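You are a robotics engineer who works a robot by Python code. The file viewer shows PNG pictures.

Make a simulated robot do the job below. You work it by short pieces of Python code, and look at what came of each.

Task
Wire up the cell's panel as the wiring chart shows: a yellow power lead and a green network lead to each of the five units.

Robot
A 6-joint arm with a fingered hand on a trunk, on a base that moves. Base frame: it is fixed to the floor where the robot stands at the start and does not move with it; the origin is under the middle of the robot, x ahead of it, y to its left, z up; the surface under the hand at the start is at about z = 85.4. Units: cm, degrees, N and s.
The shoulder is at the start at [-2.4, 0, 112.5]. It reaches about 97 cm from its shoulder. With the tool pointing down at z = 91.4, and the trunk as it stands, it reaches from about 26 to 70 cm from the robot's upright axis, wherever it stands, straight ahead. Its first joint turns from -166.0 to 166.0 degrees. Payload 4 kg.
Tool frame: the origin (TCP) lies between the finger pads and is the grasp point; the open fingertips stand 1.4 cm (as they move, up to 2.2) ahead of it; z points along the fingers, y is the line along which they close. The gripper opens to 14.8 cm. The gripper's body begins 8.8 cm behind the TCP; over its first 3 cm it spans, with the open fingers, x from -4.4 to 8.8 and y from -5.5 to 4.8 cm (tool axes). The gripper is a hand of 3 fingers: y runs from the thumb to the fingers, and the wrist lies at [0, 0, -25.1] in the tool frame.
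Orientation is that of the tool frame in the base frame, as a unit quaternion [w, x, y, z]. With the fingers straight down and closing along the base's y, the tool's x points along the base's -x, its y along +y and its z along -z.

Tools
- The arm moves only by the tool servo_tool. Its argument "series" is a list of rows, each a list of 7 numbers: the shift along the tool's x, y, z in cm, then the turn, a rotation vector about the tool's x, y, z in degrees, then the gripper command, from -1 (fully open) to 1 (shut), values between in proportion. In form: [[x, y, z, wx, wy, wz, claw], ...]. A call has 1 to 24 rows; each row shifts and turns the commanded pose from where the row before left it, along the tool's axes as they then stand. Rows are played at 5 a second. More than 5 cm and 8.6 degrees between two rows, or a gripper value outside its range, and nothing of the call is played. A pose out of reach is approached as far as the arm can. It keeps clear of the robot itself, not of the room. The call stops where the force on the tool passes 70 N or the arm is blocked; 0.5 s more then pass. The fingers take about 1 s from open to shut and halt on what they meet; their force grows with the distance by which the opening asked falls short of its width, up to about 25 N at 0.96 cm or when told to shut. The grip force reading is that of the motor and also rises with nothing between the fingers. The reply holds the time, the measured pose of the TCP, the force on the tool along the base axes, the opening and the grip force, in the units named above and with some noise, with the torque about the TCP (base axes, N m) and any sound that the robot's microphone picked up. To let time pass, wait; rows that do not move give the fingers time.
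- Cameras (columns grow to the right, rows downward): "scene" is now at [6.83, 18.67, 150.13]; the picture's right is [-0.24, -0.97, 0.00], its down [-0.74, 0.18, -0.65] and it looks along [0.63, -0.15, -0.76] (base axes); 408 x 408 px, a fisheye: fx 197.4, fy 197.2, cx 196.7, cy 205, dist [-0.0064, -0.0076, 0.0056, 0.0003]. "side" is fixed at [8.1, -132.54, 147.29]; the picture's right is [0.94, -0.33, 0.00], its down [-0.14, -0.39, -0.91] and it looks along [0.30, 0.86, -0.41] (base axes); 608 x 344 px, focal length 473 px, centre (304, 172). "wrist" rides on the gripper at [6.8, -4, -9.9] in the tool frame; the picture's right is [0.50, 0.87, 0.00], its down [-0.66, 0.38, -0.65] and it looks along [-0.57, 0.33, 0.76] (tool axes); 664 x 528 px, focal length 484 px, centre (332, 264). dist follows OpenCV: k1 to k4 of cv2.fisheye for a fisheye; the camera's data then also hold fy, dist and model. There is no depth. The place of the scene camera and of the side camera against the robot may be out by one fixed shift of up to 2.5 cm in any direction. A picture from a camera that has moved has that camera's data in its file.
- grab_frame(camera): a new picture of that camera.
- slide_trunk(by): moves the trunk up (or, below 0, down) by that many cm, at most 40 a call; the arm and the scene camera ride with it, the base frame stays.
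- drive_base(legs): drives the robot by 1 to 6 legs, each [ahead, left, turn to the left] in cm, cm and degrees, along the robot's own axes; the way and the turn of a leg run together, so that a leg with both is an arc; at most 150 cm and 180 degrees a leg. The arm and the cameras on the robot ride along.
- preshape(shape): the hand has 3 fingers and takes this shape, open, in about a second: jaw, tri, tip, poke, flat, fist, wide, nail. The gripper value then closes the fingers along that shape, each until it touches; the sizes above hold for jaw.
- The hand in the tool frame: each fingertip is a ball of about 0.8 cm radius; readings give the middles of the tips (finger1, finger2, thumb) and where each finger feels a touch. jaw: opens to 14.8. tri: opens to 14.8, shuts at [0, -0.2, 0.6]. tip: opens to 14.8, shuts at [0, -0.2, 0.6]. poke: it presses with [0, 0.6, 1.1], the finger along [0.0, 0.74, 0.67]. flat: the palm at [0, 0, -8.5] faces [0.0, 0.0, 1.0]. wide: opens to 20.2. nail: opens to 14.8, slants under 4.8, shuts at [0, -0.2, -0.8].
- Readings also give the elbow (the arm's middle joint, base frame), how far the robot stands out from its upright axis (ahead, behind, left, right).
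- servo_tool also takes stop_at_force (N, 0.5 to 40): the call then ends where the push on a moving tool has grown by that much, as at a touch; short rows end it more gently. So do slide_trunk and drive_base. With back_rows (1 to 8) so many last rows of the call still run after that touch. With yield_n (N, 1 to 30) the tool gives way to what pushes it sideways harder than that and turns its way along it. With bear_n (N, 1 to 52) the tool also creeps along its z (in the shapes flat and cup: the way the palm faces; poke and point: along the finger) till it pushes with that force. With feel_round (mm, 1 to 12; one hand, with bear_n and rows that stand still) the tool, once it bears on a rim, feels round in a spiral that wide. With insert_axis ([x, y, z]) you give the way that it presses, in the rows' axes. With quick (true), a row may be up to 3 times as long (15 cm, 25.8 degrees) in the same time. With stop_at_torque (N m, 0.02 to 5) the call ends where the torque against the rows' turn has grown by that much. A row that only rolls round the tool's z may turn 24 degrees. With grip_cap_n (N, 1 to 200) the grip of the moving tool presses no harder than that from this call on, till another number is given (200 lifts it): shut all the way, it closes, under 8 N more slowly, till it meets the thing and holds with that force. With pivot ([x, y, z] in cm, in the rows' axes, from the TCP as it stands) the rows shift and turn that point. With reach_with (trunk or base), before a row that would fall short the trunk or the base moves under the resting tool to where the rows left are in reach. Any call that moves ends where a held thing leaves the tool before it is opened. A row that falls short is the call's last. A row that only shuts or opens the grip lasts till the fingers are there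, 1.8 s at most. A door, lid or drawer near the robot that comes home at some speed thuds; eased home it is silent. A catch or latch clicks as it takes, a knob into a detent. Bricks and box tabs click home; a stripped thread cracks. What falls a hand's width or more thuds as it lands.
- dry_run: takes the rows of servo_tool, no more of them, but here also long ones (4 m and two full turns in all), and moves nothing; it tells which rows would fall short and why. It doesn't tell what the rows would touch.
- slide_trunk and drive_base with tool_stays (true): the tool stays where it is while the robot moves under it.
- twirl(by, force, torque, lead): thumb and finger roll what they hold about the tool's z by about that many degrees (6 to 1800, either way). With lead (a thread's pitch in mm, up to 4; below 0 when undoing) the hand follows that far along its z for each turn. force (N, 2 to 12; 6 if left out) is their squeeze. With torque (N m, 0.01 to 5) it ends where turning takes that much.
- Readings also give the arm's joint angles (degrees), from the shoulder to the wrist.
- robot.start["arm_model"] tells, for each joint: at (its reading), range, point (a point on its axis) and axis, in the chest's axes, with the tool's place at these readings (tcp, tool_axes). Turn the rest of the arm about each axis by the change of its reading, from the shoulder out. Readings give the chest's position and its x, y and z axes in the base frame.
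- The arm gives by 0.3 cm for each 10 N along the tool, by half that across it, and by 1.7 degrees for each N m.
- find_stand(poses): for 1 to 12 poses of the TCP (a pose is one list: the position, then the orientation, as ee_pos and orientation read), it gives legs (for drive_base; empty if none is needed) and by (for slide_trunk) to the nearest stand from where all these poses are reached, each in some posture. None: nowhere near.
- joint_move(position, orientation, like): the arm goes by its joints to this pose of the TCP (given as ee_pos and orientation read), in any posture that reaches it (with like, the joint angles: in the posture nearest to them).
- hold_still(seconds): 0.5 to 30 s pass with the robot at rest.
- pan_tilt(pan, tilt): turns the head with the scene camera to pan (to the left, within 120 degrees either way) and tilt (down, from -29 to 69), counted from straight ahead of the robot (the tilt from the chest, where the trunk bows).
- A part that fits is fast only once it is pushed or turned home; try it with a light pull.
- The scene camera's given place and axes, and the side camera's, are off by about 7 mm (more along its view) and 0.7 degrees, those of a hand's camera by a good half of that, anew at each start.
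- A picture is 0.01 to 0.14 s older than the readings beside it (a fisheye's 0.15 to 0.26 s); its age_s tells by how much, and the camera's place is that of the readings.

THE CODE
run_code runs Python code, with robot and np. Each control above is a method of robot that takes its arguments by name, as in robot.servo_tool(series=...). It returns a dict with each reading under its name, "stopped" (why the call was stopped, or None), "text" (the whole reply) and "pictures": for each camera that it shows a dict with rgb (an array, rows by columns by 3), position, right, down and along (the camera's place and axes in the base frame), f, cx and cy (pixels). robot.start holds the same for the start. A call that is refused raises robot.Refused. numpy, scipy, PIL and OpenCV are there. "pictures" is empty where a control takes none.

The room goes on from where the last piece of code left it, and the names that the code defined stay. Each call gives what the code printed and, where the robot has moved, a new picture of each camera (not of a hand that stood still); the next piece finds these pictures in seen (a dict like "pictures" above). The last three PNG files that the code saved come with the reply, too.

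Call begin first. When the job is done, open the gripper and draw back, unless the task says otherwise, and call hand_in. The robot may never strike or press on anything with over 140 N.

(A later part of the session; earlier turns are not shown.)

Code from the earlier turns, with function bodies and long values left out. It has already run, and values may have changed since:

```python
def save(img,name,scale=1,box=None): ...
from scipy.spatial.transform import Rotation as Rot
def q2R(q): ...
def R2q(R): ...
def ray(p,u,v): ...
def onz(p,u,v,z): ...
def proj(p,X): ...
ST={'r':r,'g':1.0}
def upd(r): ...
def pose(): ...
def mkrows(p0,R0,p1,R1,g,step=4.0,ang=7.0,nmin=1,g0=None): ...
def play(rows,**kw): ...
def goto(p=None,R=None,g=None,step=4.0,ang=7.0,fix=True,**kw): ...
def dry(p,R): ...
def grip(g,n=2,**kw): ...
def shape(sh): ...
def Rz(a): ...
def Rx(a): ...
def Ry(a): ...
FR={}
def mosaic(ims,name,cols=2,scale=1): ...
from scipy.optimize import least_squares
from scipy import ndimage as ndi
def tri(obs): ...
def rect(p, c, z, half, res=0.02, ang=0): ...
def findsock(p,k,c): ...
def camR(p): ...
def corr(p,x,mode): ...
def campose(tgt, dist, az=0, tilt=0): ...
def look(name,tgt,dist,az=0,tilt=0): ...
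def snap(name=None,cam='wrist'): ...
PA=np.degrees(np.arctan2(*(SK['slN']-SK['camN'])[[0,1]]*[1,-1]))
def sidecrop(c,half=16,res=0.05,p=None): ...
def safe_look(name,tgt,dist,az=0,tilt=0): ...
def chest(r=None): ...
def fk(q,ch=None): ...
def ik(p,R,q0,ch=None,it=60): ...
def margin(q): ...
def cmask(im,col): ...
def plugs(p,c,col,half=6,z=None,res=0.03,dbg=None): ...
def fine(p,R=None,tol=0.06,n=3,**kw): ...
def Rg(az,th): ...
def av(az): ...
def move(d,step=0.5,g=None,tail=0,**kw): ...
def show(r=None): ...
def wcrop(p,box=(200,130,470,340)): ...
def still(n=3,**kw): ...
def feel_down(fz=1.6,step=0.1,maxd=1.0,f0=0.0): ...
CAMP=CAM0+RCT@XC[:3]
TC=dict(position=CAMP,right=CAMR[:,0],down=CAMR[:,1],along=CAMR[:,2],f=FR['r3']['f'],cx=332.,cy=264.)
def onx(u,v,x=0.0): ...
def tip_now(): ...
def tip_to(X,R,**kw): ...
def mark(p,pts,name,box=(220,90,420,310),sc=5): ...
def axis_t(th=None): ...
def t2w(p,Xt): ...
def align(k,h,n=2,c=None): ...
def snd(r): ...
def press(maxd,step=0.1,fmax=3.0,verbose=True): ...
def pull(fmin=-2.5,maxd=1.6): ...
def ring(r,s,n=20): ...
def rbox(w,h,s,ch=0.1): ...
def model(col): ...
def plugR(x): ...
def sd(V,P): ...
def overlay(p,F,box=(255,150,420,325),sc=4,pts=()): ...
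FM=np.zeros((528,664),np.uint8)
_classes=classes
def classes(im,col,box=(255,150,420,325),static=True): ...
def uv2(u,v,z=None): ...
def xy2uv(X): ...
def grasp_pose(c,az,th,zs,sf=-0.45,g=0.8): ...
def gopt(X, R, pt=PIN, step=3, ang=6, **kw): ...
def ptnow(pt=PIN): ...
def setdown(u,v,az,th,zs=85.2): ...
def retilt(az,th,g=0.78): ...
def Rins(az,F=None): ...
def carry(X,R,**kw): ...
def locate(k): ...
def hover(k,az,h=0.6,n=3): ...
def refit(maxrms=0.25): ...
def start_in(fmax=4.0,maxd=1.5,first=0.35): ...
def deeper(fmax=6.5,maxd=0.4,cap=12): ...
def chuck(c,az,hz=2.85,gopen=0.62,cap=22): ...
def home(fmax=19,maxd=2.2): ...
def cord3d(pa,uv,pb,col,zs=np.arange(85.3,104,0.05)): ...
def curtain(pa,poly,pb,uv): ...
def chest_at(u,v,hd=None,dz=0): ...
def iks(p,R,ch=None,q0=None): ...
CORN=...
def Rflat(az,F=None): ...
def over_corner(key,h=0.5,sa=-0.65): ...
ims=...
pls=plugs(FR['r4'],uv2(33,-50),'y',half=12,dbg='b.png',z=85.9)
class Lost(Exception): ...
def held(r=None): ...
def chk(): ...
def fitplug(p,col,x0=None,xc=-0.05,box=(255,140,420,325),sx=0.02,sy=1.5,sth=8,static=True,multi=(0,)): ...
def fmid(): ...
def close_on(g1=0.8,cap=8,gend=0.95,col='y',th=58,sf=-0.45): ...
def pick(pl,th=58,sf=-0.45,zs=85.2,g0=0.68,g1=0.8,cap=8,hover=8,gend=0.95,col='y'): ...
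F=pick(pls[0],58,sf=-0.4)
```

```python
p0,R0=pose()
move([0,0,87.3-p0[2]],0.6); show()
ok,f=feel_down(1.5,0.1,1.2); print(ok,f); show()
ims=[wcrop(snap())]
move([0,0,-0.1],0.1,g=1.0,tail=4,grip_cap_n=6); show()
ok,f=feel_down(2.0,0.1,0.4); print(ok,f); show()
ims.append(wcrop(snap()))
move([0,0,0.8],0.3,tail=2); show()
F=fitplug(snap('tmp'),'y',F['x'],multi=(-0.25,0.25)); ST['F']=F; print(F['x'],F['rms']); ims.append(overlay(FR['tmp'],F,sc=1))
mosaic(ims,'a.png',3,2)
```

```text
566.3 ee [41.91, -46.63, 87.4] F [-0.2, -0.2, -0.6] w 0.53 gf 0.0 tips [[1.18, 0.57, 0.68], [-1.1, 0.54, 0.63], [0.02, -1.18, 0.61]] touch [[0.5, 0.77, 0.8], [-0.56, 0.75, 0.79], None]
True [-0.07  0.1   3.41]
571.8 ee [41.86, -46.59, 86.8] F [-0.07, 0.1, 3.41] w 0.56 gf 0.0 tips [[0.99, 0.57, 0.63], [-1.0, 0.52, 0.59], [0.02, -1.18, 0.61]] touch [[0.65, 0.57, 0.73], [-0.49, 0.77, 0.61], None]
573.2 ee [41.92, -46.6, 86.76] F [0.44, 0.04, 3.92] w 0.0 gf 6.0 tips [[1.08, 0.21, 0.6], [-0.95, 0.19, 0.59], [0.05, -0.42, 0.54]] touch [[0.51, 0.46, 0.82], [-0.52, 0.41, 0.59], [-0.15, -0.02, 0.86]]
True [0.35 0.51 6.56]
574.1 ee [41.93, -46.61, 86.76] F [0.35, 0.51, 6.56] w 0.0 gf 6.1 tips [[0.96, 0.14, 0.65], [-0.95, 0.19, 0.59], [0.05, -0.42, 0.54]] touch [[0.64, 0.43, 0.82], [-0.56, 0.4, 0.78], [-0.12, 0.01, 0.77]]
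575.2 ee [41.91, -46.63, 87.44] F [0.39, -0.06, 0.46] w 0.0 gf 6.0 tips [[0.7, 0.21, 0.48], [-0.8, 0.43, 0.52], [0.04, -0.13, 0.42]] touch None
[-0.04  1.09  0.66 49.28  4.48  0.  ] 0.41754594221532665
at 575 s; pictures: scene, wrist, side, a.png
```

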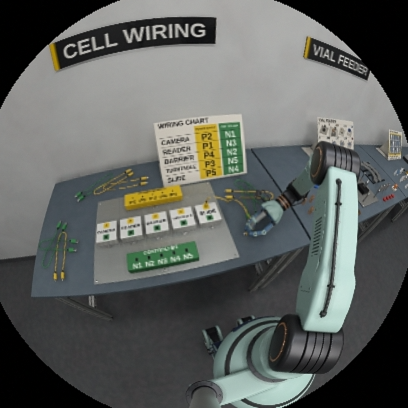

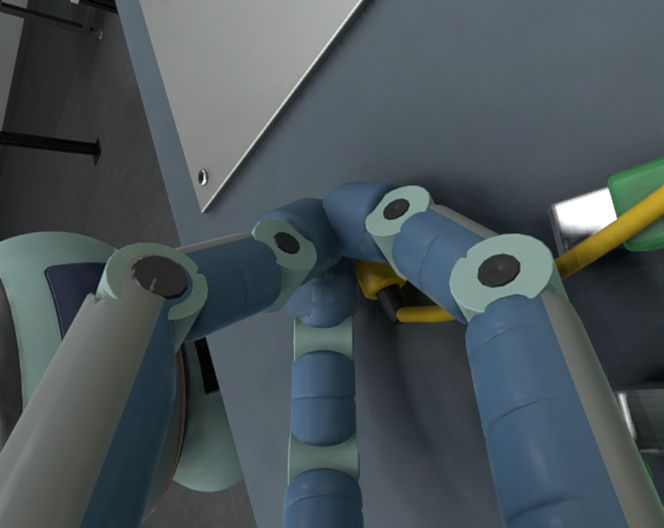

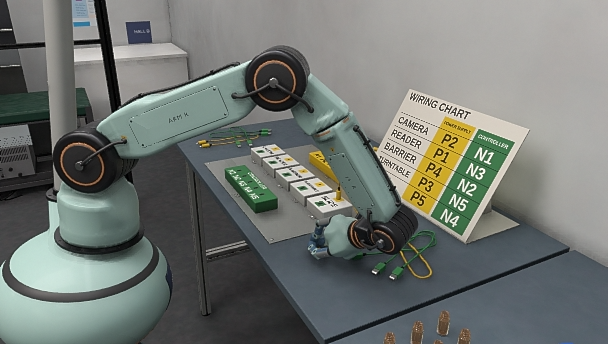

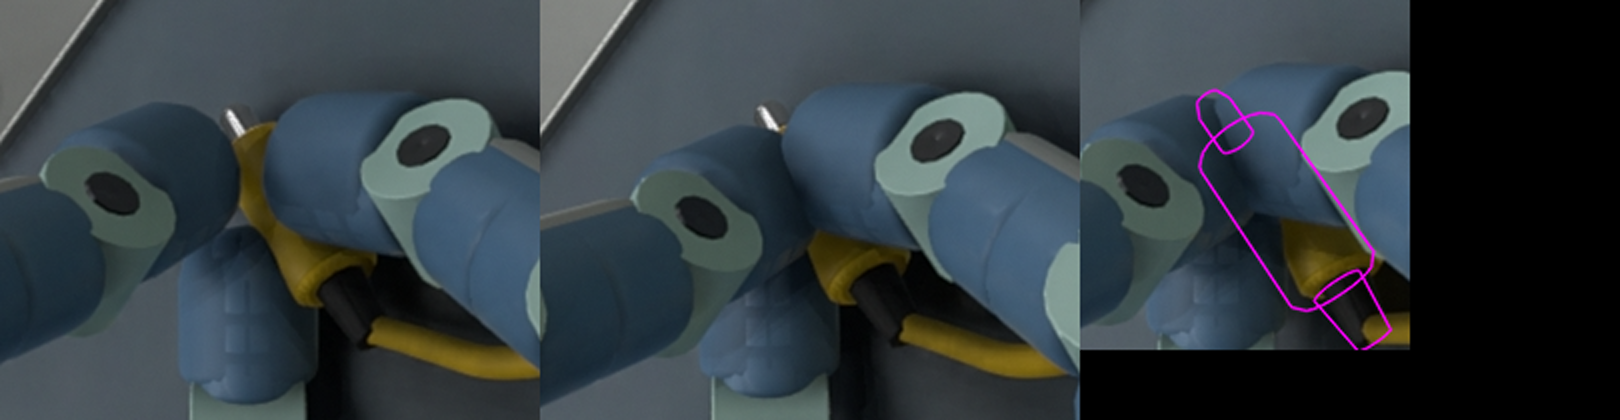

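```python
move([0,0,0.5],0.25,g=0.55,tail=4,grip_cap_n=5); move([0,0,5],1.5); grip(-0.8)
safe_look('r4',uv2(38,-46,86),32,20,-10)
pls=plugs(FR['r4'],uv2(33,-50),'y',half=12,z=85.9); print(pls)
def straddle(pl,th=58,sf=-0.4,zs=85.2,g0=0.68,hover=8):
    pg,R=grasp_pose(pl['c'],pl['az'],th,zs,sf,g0)
    t=dry(pg+[0,0,hover],R)
    if 'every row' not in t: print(t); raise Lost('reach')
    grip(g0,grip_cap_n=5)
    r=goto(pg+[0,0,hover],R)
    if r['stopped']: raise Lost('stopped')
    r=goto(pg+[0,0,1.8],R,step=1.5,stop_at_force=8)
    if r['stopped']: raise Lost('stopped')
    fine(pg+[0,0,1.8],R)
    move([0,0,-1.8],0.3,stop_at_force=4)
def trial(fz,g1=0.78,cap=6,th=58,col='y',steps=((0.84,0.1),(0.9,0.12),(1.0,0.0))):
    grip(0.66,2,grip_cap_n=5); grip(g1,2)
    ok,f=feel_down(fz,0.1,1.5); print('--- press',fz,f); show()
    for g,dz in steps:
        move([0,0,-dz],0.2,g=g,tail=3,grip_cap_n=cap); show()
    move([0,0,1.0],0.25,tail=3); show()
    p=snap(); F=fitplug(p,col,[-0.05,0.3,1.15,th,0,0],multi=(-0.25,0.25)); ST['F']=F
    n=F['R'][:,1]; print('fit',F['x'],round(F['rms'],2),'offset from finger line %.2f'%((F['x'][:3]-fmid())@n),'from tcp %.2f'%(F['x'][:3]@n))
    return overlay(p,F,sc=2.4)
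straddle(pls[0]); ims=[trial(5.0)]; mosaic(ims,'a.png')
```

```text
r4 [47.31, -39.35, 104.94] [11.1, 1.5, 0.0, 127.8, 43.3, 19.3, 58.9]
[{'c': array([ 42.68, -49.19,  85.9 ]), 'az': 114.33891325003556, 'L': 2.76, 'W': 1.38}]
--- press 5.0 [-0.67  0.2   5.34]
602.2 ee [42.88, -49.62, 87.11] F [-0.67, 0.2, 5.34] w 1.61 gf 0.2 tips [[1.39, 0.82, 0.56], [-1.43, 0.84, 0.62], [0.02, -1.54, 0.57]] touch [[3.88, 2.88, -2.87], None, None]
603.7 ee [42.91, -49.73, 86.96] F [-0.91, -0.02, 5.42] w 1.01 gf 0.1 tips [[1.2, 0.61, 0.65], [-1.28, 0.8, 0.68], [-0.01, -1.4, 0.69]] touch [[3.78, 2.74, -2.85], [-0.53, 0.9, 0.78], None]
605.1 ee [42.82, -49.79, 86.95] F [-0.2, -0.51, 4.55] w 0.76 gf 0.0 tips [[1.16, 0.31, 0.53], [-1.12, 0.55, 0.71], [0.03, -1.23, 0.56]] touch [[0.44, 0.61, 0.66], [-0.62, 0.65, 0.82], None]
606.5 ee [42.83, -49.79, 86.93] F [-0.57, -0.03, 5.84] w 0.0 gf 6.0 tips [[1.16, 0.31, 0.53], [-1.0, 0.29, 0.53], [0.06, -0.42, 0.6]] touch [[0.56, 0.42, 0.69], [-0.47, 0.51, 0.91], [0.1, -0.04, 0.71]]
608.0 ee [42.9, -49.78, 87.79] F [0.19, -0.29, -0.11] w 0.0 gf 5.9 tips [[0.87, 0.52, 0.6], [-0.78, 0.32, 0.44], [-0.08, -0.25, 0.54]] touch None
fit [-0.04  1.09  1.28 94.25  1.05  0.  ] 0.47 offset from finger line 0.61 from tcp 0.99
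at 608 s; pictures: scene, wrist, side, a.png
```

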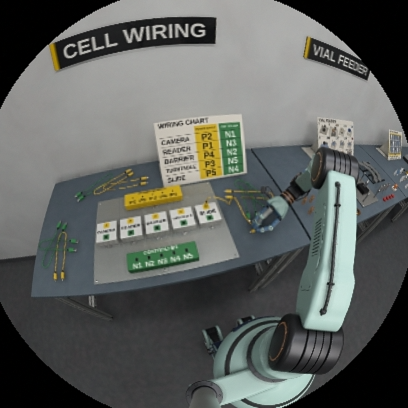

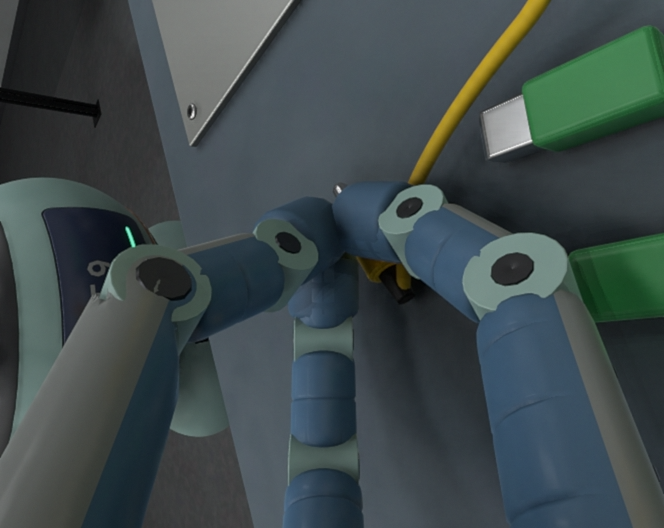

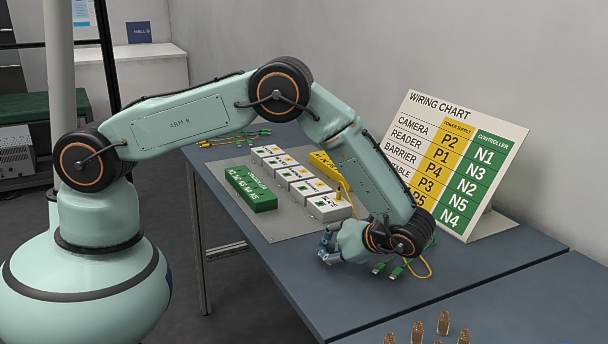

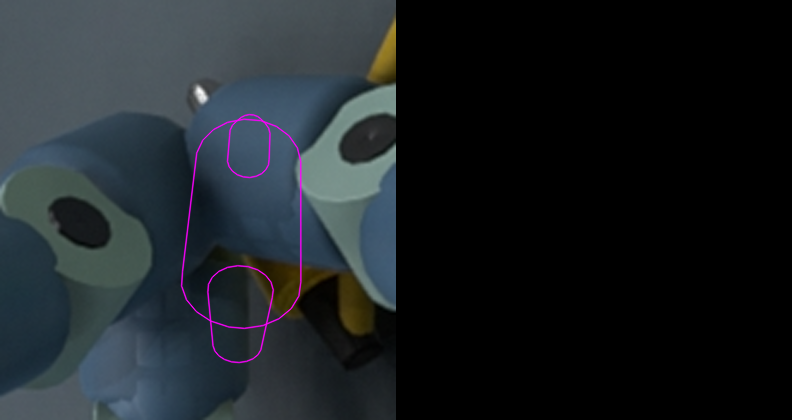

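```python
move([0,0,0.8],0.25,g=0.55,tail=4,grip_cap_n=5); move([0,0,5],1.5); grip(-0.8)
safe_look('r4',uv2(38,-48,86),30,20,-10)
pls=plugs(FR['r4'],uv2(35,-54),'y',half=12,z=85.9,dbg='b.png'); print(pls)
```

```text
r4 [47.31, -41.38, 103.08] [14.4, 3.8, 0.0, 128.8, 53.1, 18.8, 46.4]
[{'c': array([ 42.89, -49.13,  85.9 ]), 'az': 109.73355717846603, 'L': 2.73, 'W': 1.36}]
at 616 s; pictures: scene, wrist, side, b.png
```

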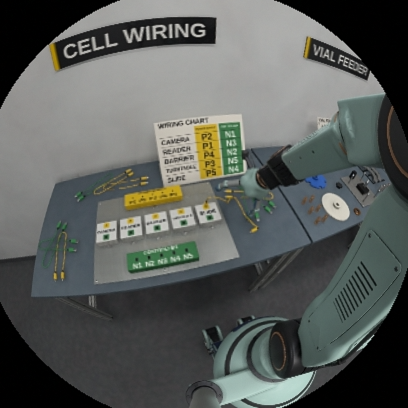

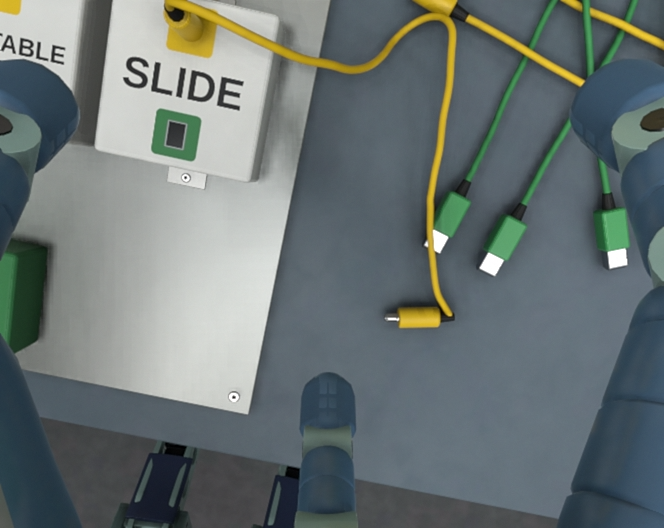

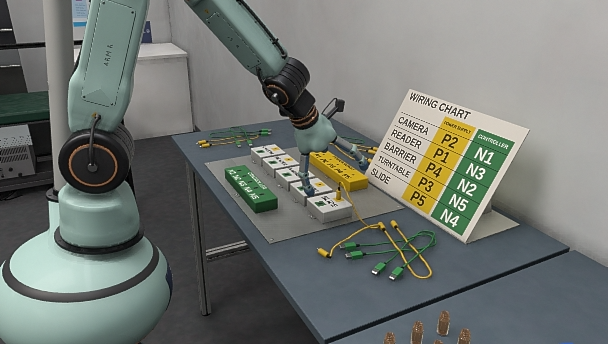

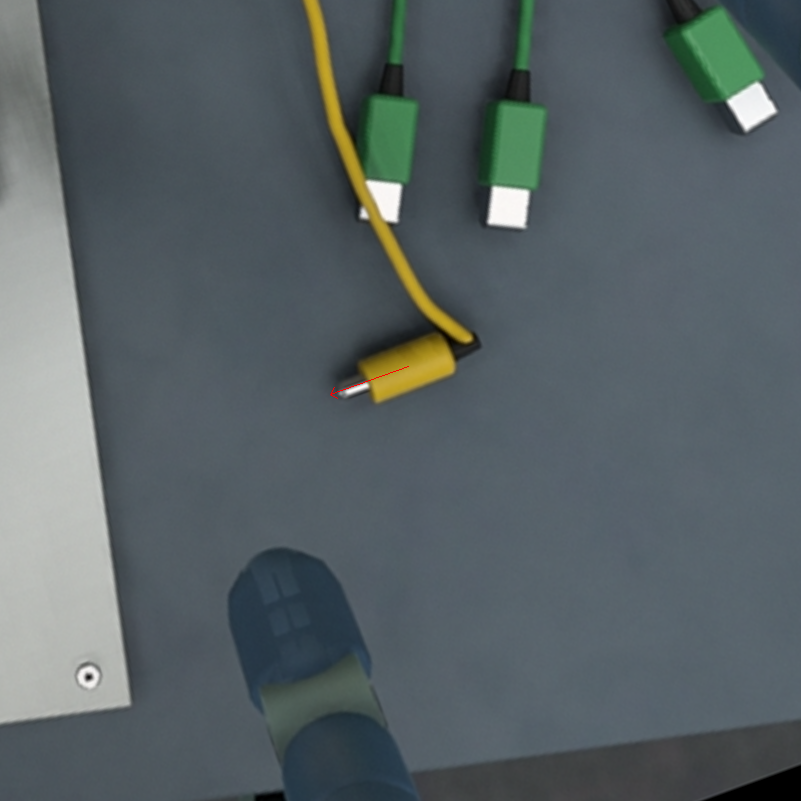

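```python
def nailpick(pl,side=-90,zs=85.2,g0=0.55,cap=6,off=-0.45,ds=0.0):
    R=Rg(pl['az']+side,0)
    shape('nail'); grip(g0,3,grip_cap_n=cap)
    pg=np.array(pl['c'])+ds*av(pl['az'])-R@[0,off,0]; pg[2]=zs+0.85-0.85+0.4
    t=dry(pg+[0,0,8],R)
    if 'every row' not in t: print(t); raise Lost('reach')
    goto(pg+[0,0,8],R); goto(pg+[0,0,2.2],R,step=1.5,stop_at_force=8); fine(pg+[0,0,2.2],R)
    ims=[wcrop(snap(),(200,150,470,360))]
    move([0,0,-2.0],0.4,stop_at_force=3)
    ok,f=feel_down(2.5,0.1,1.2); print(ok,f); show(); ims.append(wcrop(snap(),(200,150,470,360)))
    grip(1.0,6,grip_cap_n=cap,bear_n=3); show(); ims.append(wcrop(snap(),(200,150,470,360)))
    move([0,0,1.6],0.8,tail=2); show(); ims.append(wcrop(snap(),(200,150,470,360)))
    mosaic(ims,'pick.png',4,1.7)
nailpick(pls[0])
```

```text
True [-0.76  0.32  3.23]
634.7 ee [42.61, -49.17, 85.35] F [-0.76, 0.32, 3.23] w 3.34 gf 0.0 tips [[2.21, 1.22, -0.8], [-2.15, 1.22, -0.79], [0.01, -2.38, -0.81]] touch None
636.8 ee [42.54, -49.25, 85.19] F [-0.3, 0.04, 1.82] w 1.55 gf 4.3 tips [[1.41, 0.98, -0.9], [-0.7, 0.41, -0.9], [0.04, -1.8, -0.79]] touch [[1.19, 0.45, -0.51], [-0.5, -0.13, -0.54], [-0.13, -1.3, -0.76]]
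637.8 ee [42.6, -49.25, 86.72] F [-0.5, -0.03, -0.01] w 1.4 gf 3.7 tips [[1.38, 0.94, -0.83], [-0.62, 0.54, -0.77], [0.04, -1.8, -0.79]] touch [[1.19, 0.28, -0.47], [-0.44, -0.13, -0.51], [-0.2, -1.29, -0.71]]
at 638 s; pictures: scene, wrist, side, pick.png
```

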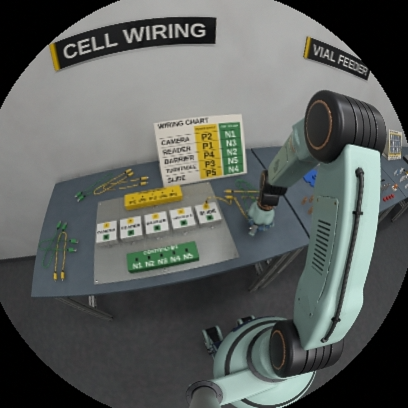

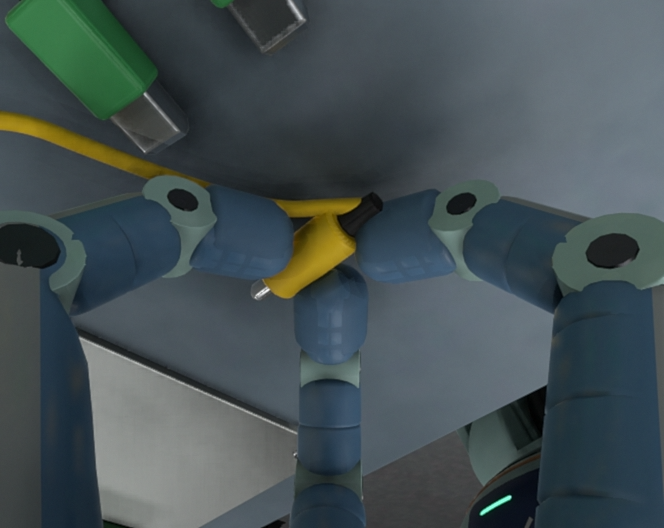

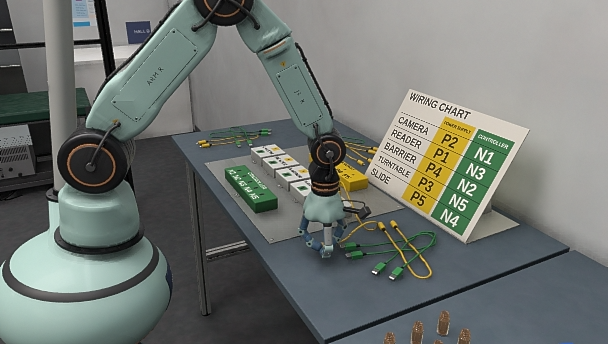

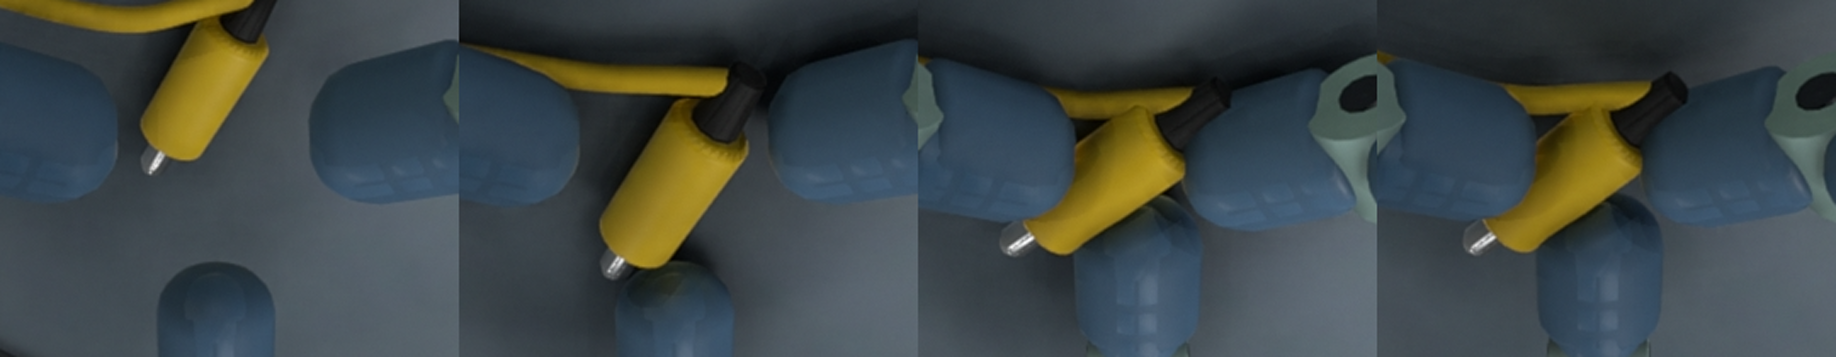

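```python
def naz(az): return Rg(az-90,0)   # hand for a plug azimuth in the nail grip (thumb to the plug's right)
grip(1.0,3,grip_cap_n=8); move([0,0,2],1); chk()
goto(uv2(31,-54,88.5),naz(170),step=1.5,ang=6); chk()
goto(uv2(27.5,-62,88.5),naz(235),step=1.5,ang=6); chk(); show()
ims=[snap()['rgb'],sidecrop(uv2(36,-54,88),16,0.06)]
goto(uv2(27.5,-64,88.2),naz(170),step=1.0,ang=6); chk()
goto(uv2(28.5,-61,87.5),naz(110),step=1.0,ang=6); chk()
goto(uv2(31,-52,87),naz(100),step=1.0,ang=6); chk(); show()
ims+=[snap()['rgb'],sidecrop(uv2(36,-54,88),16,0.06)]
mosaic(ims,'a.png',2)
```

```text
644.5 ee [35.42, -57.76, 88.42] F [-0.7, 1.0, -0.1] w 0.95 gf 7.8 tips [[1.04, 0.73, -0.89], [-0.36, 0.56, -0.8], [-0.02, -1.68, -0.83]] touch [None, [0.05, 0.13, -0.51], [0.01, -1.16, -0.6]]
652.0 ee [37.7, -47.57, 86.97] F [0.2, 0.2, -0.5] w 1.0 gf 8.1 tips [[0.99, 0.66, -1.01], [-0.35, 0.68, -0.91], [-0.02, -1.68, -0.83]] touch [None, [0.03, 0.25, -0.52], [0.07, -1.19, -0.56]]
at 652 s; pictures: scene, wrist, side, a.png
```

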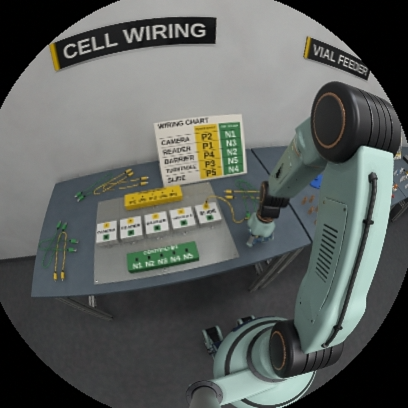

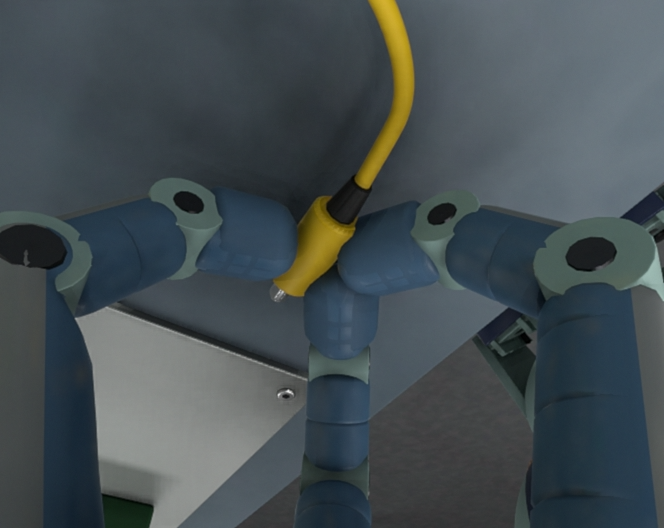

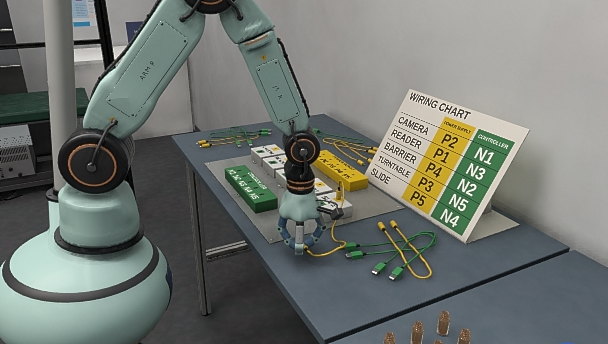

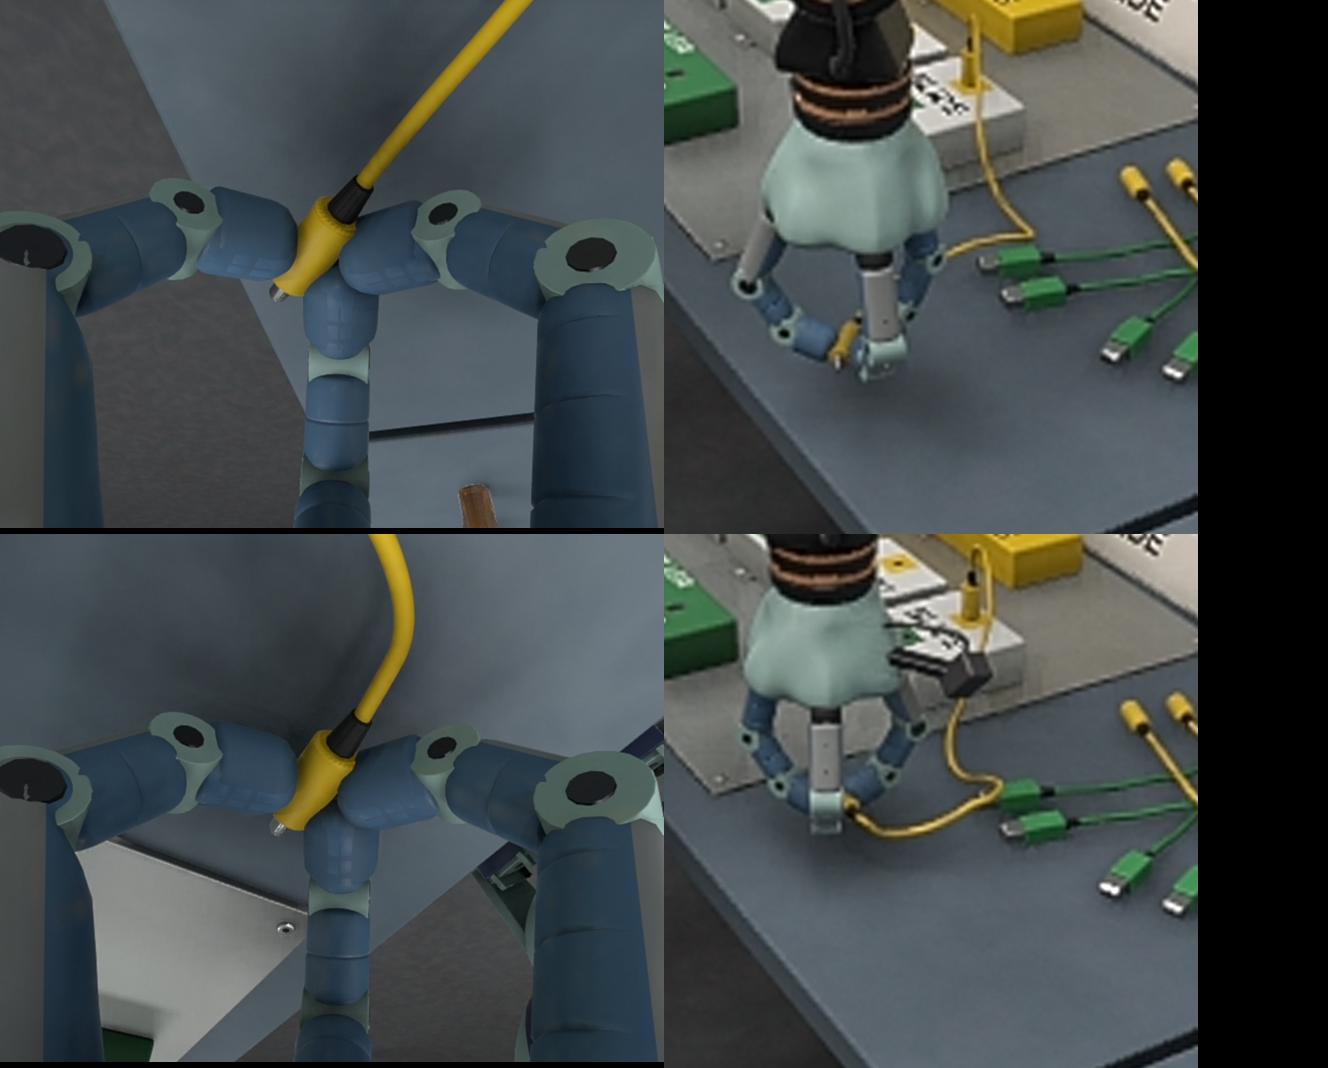

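```python
def fitgen(p,col,c0,R0,prior=None,box=(240,150,420,330),sang=10,ssh=0.25,srl=3,multi=(0,),extra=None):
    im=p['rgb'][box[1]:box[3],box[0]:box[2]]
    c,blk,fing=_classes(im,col); f=im.astype(float)
    fing=fing|(((f[...,2]-f[...,0])/(f.max(2)+8)>0.3)&(c<0.4))
    c=np.clip((c-0.25)/0.6,0,1)
    fing=ndi.binary_dilation(ndi.binary_opening(fing,iterations=1),iterations=2)
    M=dict(model(col)); e=M['rel'][:,2].min(); c0=np.array(c0,float)
    ys,xs=np.mgrid[box[1]:box[3],box[0]:box[2]]; P=np.stack([xs.ravel(),ys.ravel()],1).astype(float); cf=c.ravel()
    RR=lambda x:R0@Rot.from_rotvec(np.radians(x[3:])).as_matrix()
    def parts(x): 
        R=RR(x); return {k:proj(TC,M[k]@R.T+x[:3]) for k in('body','rel','tip')}
    best=None
    for ds in multi:
        x=np.r_[c0+ds*R0[:,2],0,0,0]
        for band,soft in[(12,2.5),(7,1.2),(4,0.7),(4,0.7)]:
            pr=parts(x); db=sd(pr['body'],P); dr=sd(pr['rel'],P); dt=sd(pr['tip'],P)
            R=RR(x); far=proj(TC,np.vstack([ring(0.36,e+0.1),ring(1.2,e-0.4),ring(1.2,e-1.4)])@R.T+x[:3])
            s1=((np.abs(db)<band)|(np.abs(dr)<band))&~fing.ravel()&((dt>2)|(db<-1))&((sd(far,P)>0))
            Q=P[s1]
            def res(x):
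                pr=parts(x); o={k:1/(1+np.exp(np.clip(sd(pr[k],Q)/soft,-30,30))) for k in('body','rel')}
                R=RR(x); front=(CAMP-x[:3])@R[:,2]<1.3
                pred=o['body']*(1-o['rel']) if front else o['body']
                pri=prior(x[:3],R) if prior else []
                return np.r_[pred-cf[s1],(x[:3]-c0)/ssh,x[3:5]/sang,x[5]/(srl if col=='g' else 0.01),pri]
            so=least_squares(res,x,x_scale=[.1,.1,.1,3,3,3],max_nfev=15); x=so.x
        rms=float(np.sqrt(np.mean(so.fun**2)))
        if best is None or rms<best[0]: best=(rms,x)
    rms,x=best; R=RR(x)
    return dict(x=x,R=R,tip=x[:3]+M['L']*R[:,2],rms=rms,col=col)
def Rnail(al):  # plug frame in the tool: nose toward -x at al=0, toward +z at al=90; width axis along y
    z=np.array([-np.cos(np.radians(al)),0,np.sin(np.radians(al))]); x=np.array([0,1.,0]); return np.stack([x,np.cross(z,x),z],1)
p=snap('n1'); G=fitgen(p,'y',[0,-0.47,-0.6],Rnail(0),prior=lambda c,R:[(c[1]+0.47)/0.03]); ST['F']=G
print(G['x'],G['R'][:,2],G['rms']); ims=[overlay(p,G,(240,150,420,330),3)]
C,caz=CORN['R']
Rc_=naz(caz+180-20)
print(Rc_.T@av(caz))
PV=np.array([0.05,-0.47,-0.55])
print(dry(C+[0,0,3],Rc_))
mosaic(ims,'a.png')
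```

```text
[ 0.14 -0.42 -0.08  0.43 -2.4  -0.  ] [-1.   -0.04  0.01] 0.21392992910605396
[ 0.94 -0.34  0.  ]
every row is in reach
fingertips at the last pose, as now bent (base frame): [[48.6, -36.6, 92.8], [47.4, -37.3, 92.7], [46.5, -35.2, 92.6]]
at 652 s; pictures: scene, wrist, side, a.png
```

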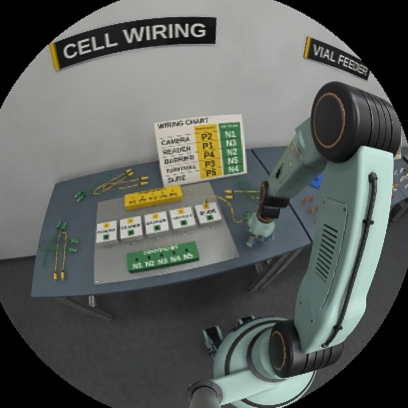

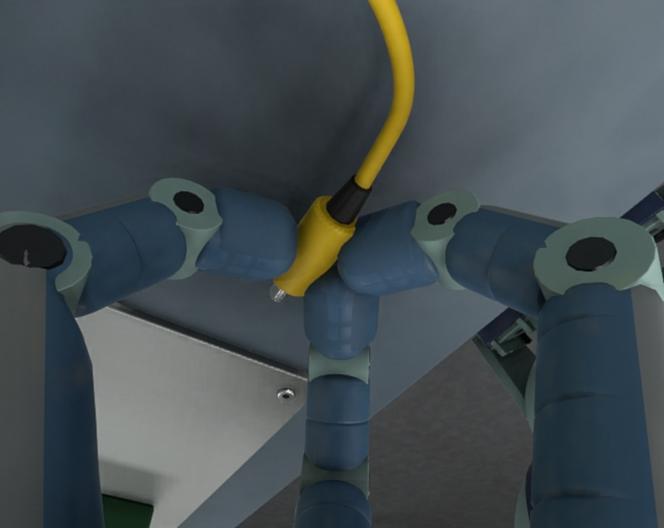

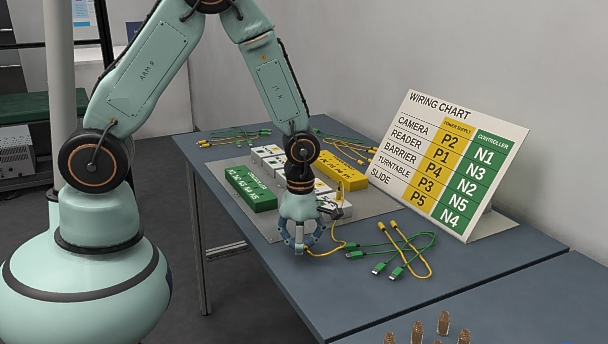

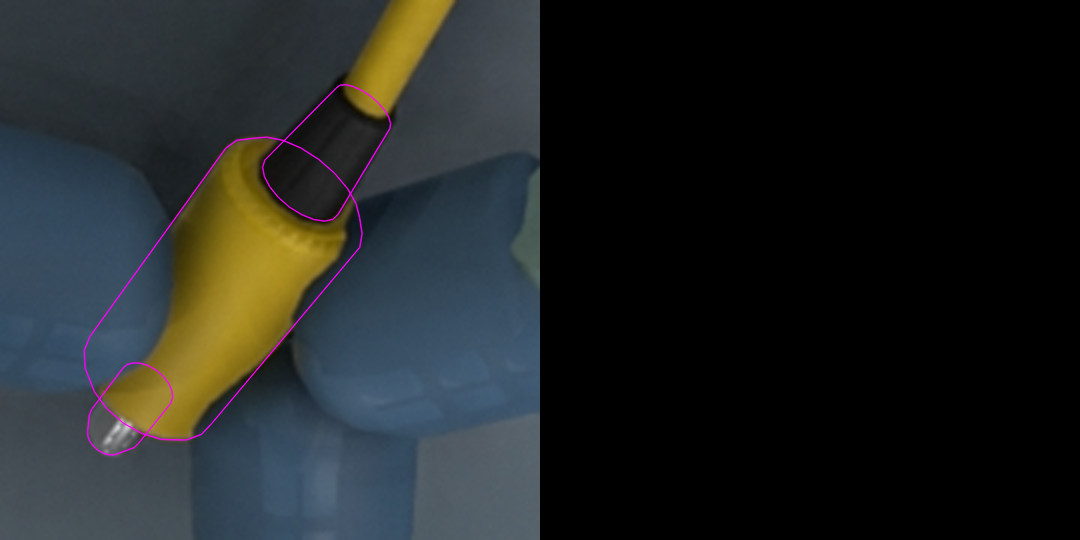

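```python
move([0,0,5],1.5); chk()
td=Rc_@[1,0,0]
gopt(C-4*td+[0,0,2.5],Rc_,PV,step=2); chk()
fine(C-0.95*td+[0,0,1.7]-Rc_@PV,Rc_,step=1); chk()
NB=(240,130,420,330)
p=snap(); e1=av(caz+45);e2=av(caz-45)
ims=[mark(p,[(C,(255,0,0)),(C+2*e1,(255,0,0)),(C+2*e2,(255,0,0)),(C+3*e1,(255,0,0)),(C+3*e2,(255,0,0))],None,NB,2.5)]
for i in range(3):
    lg=press(0.4,0.1,4); show(); ims.append(mark(snap(),[],None,NB,2.5))
    if lg[-1,3]>4 or not held(): break
mosaic(ims,'a.png',4)
```

```text
1.14 [ 0.01  0.1  -0.28] 
1.14 [ 0.14  0.3  -0.26] 
0.93 [0.   0.39 0.09] 
0.87 [-0.22  0.06  0.11] 
663.7 ee [46.77, -37.56, 89.63] F [-0.22, 0.06, 0.11] w 1.0 gf 7.8 tips [[0.99, 0.66, -1.01], [-0.35, 0.68, -0.91], [-0.02, -1.68, -0.83]] touch [None, [-0.05, 0.17, -0.4], [0.03, -1.2, -0.54]]
0.61 [ 0.06  0.1  -0.36] 
0.57 [-0.25  0.25 -0.14] 
0.54 [-0.15  0.26 -0.39] 
0.41 [-0.17  0.3  -0.01] 
667.3 ee [46.63, -37.51, 89.17] F [-0.17, 0.3, -0.01] w 1.0 gf 8.4 tips [[0.99, 0.66, -1.01], [-0.35, 0.68, -0.91], [-0.02, -1.68, -0.83]] touch [None, [0.06, 0.13, -0.4], [0.01, -1.19, -0.64]]
0.41 [-0.26 -0.13 -0.02] 
0.15 [-0.12  0.31 -0.36] 
0.25 [-0.08  0.    0.69] 
0.21 [-0.18 -0.4   1.67] 
670.9 ee [46.74, -37.47, 88.97] F [-0.18, -0.4, 1.67] w 1.02 gf 7.8 tips [[0.99, 0.66, -1.01], [-0.35, 0.68, -0.91], [-0.02, -1.68, -0.83]] touch [None, [0.05, 0.19, -0.52], [0.0, -1.23, -0.68]]
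at 671 s; pictures: scene, wrist, side, a.png
```

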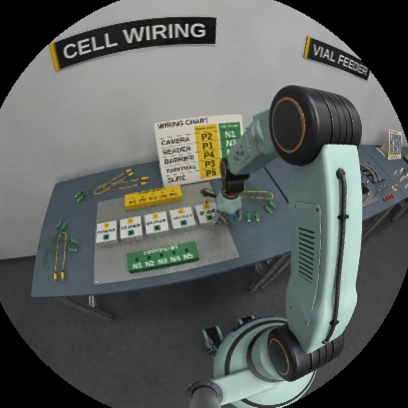

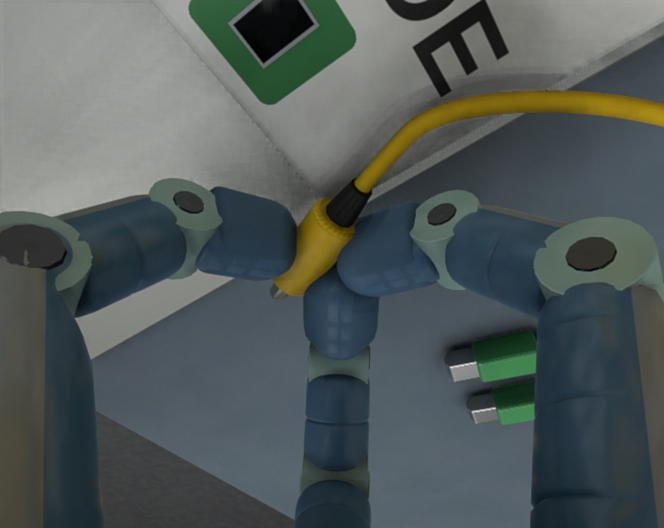

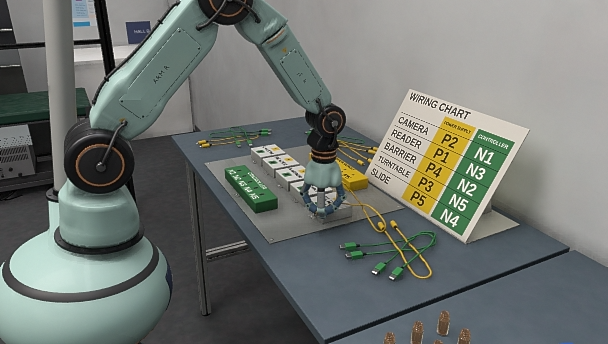

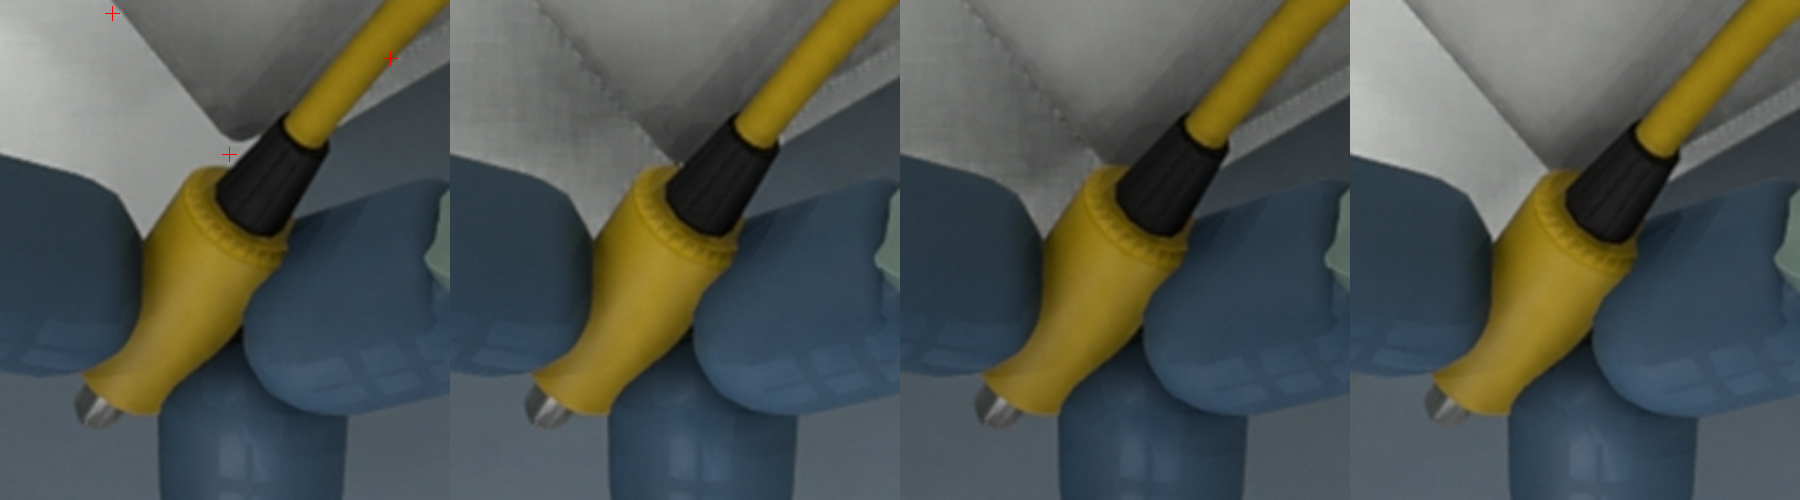

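```python
ims=[]
for i in range(4):
    lg=press(0.3,0.1,5); show(); ims.append(mark(snap(),[],None,NB,2.5))
    if lg[-1,3]>5 or not held(): break
mosaic(ims,'a.png',4)
```

```text
0.03 [-0.84 -0.27  3.39] 
-0.02 [-0.82 -0.23  4.61] 
-0.11 [-2.19 -1.6   4.71] 
673.6 ee [46.74, -37.55, 88.65] F [-2.19, -1.6, 4.71] w 1.07 gf 7.9 tips [[0.99, 0.66, -1.01], [-0.35, 0.68, -0.91], [-0.02, -1.68, -0.83]] touch [[0.63, 0.43, -0.81], [-0.06, 0.32, -0.75], [-0.03, -1.03, -0.69]]
-0.03 [-2.89 -1.03  6.57] 
674.5 ee [46.62, -37.57, 88.73] F [-2.89, -1.03, 6.57] w 1.08 gf 8.3 tips [[1.01, 0.66, -1.19], [-0.35, 0.68, -0.91], [0.1, -1.6, -0.79]] touch [[0.57, 0.38, -0.78], [-0.03, 0.36, -0.73], [-0.04, -1.09, -0.83]]
at 675 s; pictures: scene, wrist, side, a.png
```

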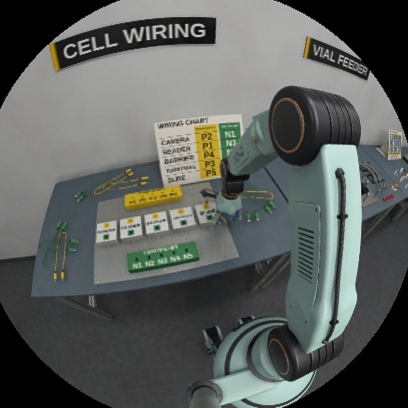

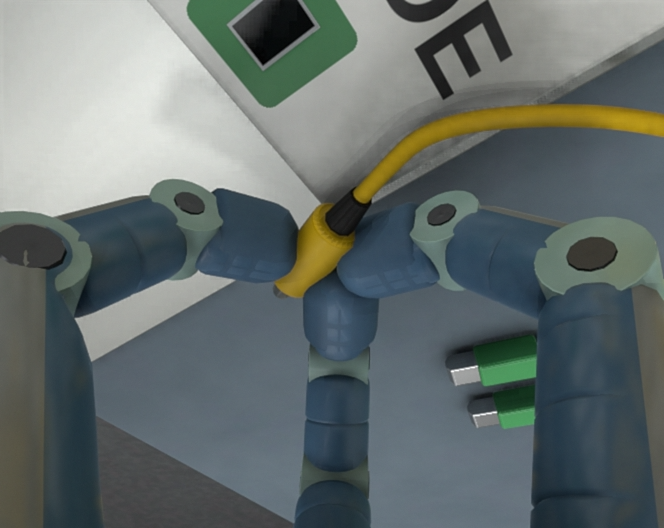

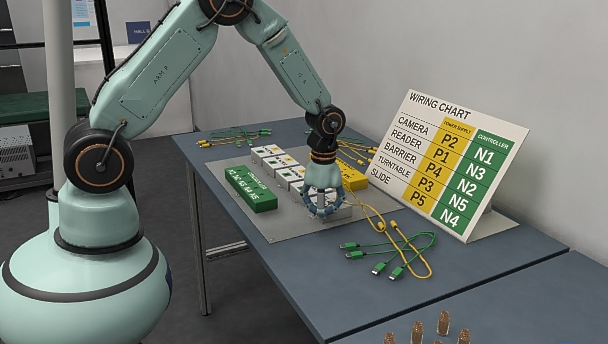

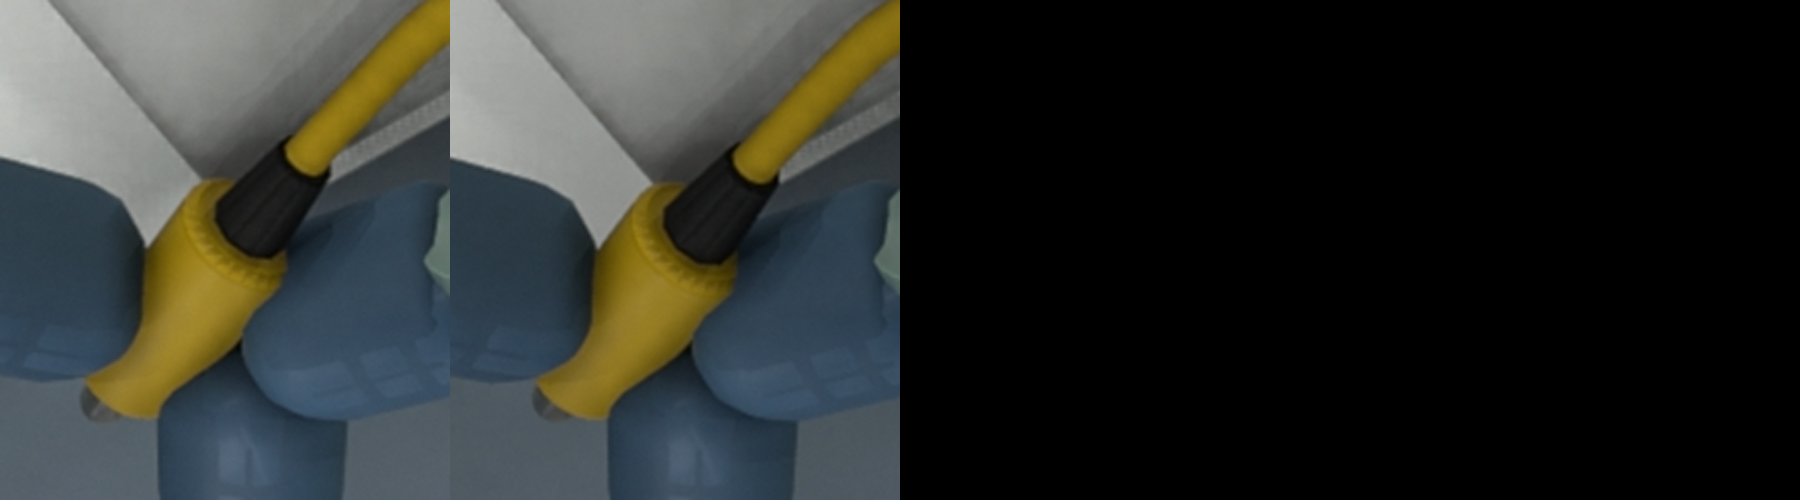

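```python
def fm():
    r=ST['r']; return np.array(r.get('mean force') or r['contact_force'])
grip(1.0,3,grip_cap_n=5); show()
ims=[]
for i in range(4):
    for j in range(3):
        f=fm(); lat=np.clip(f[:2]*0.03,-0.08,0.08)
        dz=-0.1 if f[2]<6 else 0
        move([lat[0],lat[1],dz],0.3,tail=3); print(np.round(np.array(ST['r']['ee_pos'])-C,2),fm())
    show(); ims.append(mark(snap(),[],None,NB,2.5))
    if not held(): break
mosaic(ims,'a.png',4)
```

```text
675.3 ee [46.61, -37.58, 88.72] F [-3.19, -1.13, 5.91] w 1.13 gf 5.8 tips [[1.01, 0.66, -1.19], [-0.35, 0.68, -0.91], [-0.06, -1.7, -0.78]] touch [[0.65, 0.4, -0.77], [-0.02, 0.27, -0.68], [0.0, -1.1, -0.83]]
[-0.71 -0.98 -0.29] [-2.25 -0.87  4.23]
[-0.8  -0.94 -0.49] [-1.24 -0.47  3.15]
[-0.84 -0.92 -0.52] [-1.32 -0.41  3.09]
678.0 ee [46.5, -37.55, 88.24] F [-1.32, -0.41, 3.09] w 1.05 gf 4.9 tips [[0.96, 0.69, -0.92], [-0.35, 0.68, -0.91], [-0.06, -1.7, -0.78]] touch [[0.61, 0.39, -1.0], [-0.09, 0.24, -0.68], [-0.02, -1.17, -0.79]]
[-0.81 -1.07 -0.68] [-0.2  -0.37  2.52]
[-0.82 -1.06 -0.69] [-1.42 -0.72  2.45]
[-0.94 -1.13 -0.86] [-1.24 -0.46  2.88]
680.7 ee [46.4, -37.76, 87.9] F [-1.24, -0.46, 2.88] w 1.05 gf 4.9 tips [[0.96, 0.6, -1.01], [-0.35, 0.68, -0.91], [-0.06, -1.7, -0.78]] touch [[0.6, 0.46, -0.94], [-0.02, 0.17, -0.62], [0.1, -1.2, -0.79]]
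[-0.98 -1.14 -0.91] [-0.79 -0.2   2.42]
[-0.99 -1.03 -1.05] [-1.48 -0.03  1.33]
[-0.99 -1.02 -1.23] [-1.04 -0.56  1.27]
683.4 ee [46.35, -37.65, 87.53] F [-1.04, -0.56, 1.27] w 1.0 gf 5.0 tips [[1.14, 0.54, -1.03], [-0.29, 0.63, -0.85], [0.02, -1.73, -0.73]] touch [[0.63, 0.25, -1.05], [-0.03, 0.09, -0.57], [-0.01, -1.22, -0.75]]
[-1.05 -0.92 -1.26] [-1.07 -0.06  1.2 ]
[-1.11 -1.02 -1.32] [-1.41  0.15  0.1 ]
[-1.09 -1.1  -1.54] [-0.41 -0.48 -0.46]
686.1 ee [46.25, -37.73, 87.22] F [-0.41, -0.48, -0.46] w 0.96 gf 5.1 tips [[1.06, 0.67, -0.95], [-0.29, 0.63, -0.85], [0.02, -1.73, -0.73]] touch [[0.73, 0.26, -1.09], [-0.08, 0.07, -0.47], [0.02, -1.19, -0.77]]
at 686 s; pictures: scene, wrist, side, a.png
```

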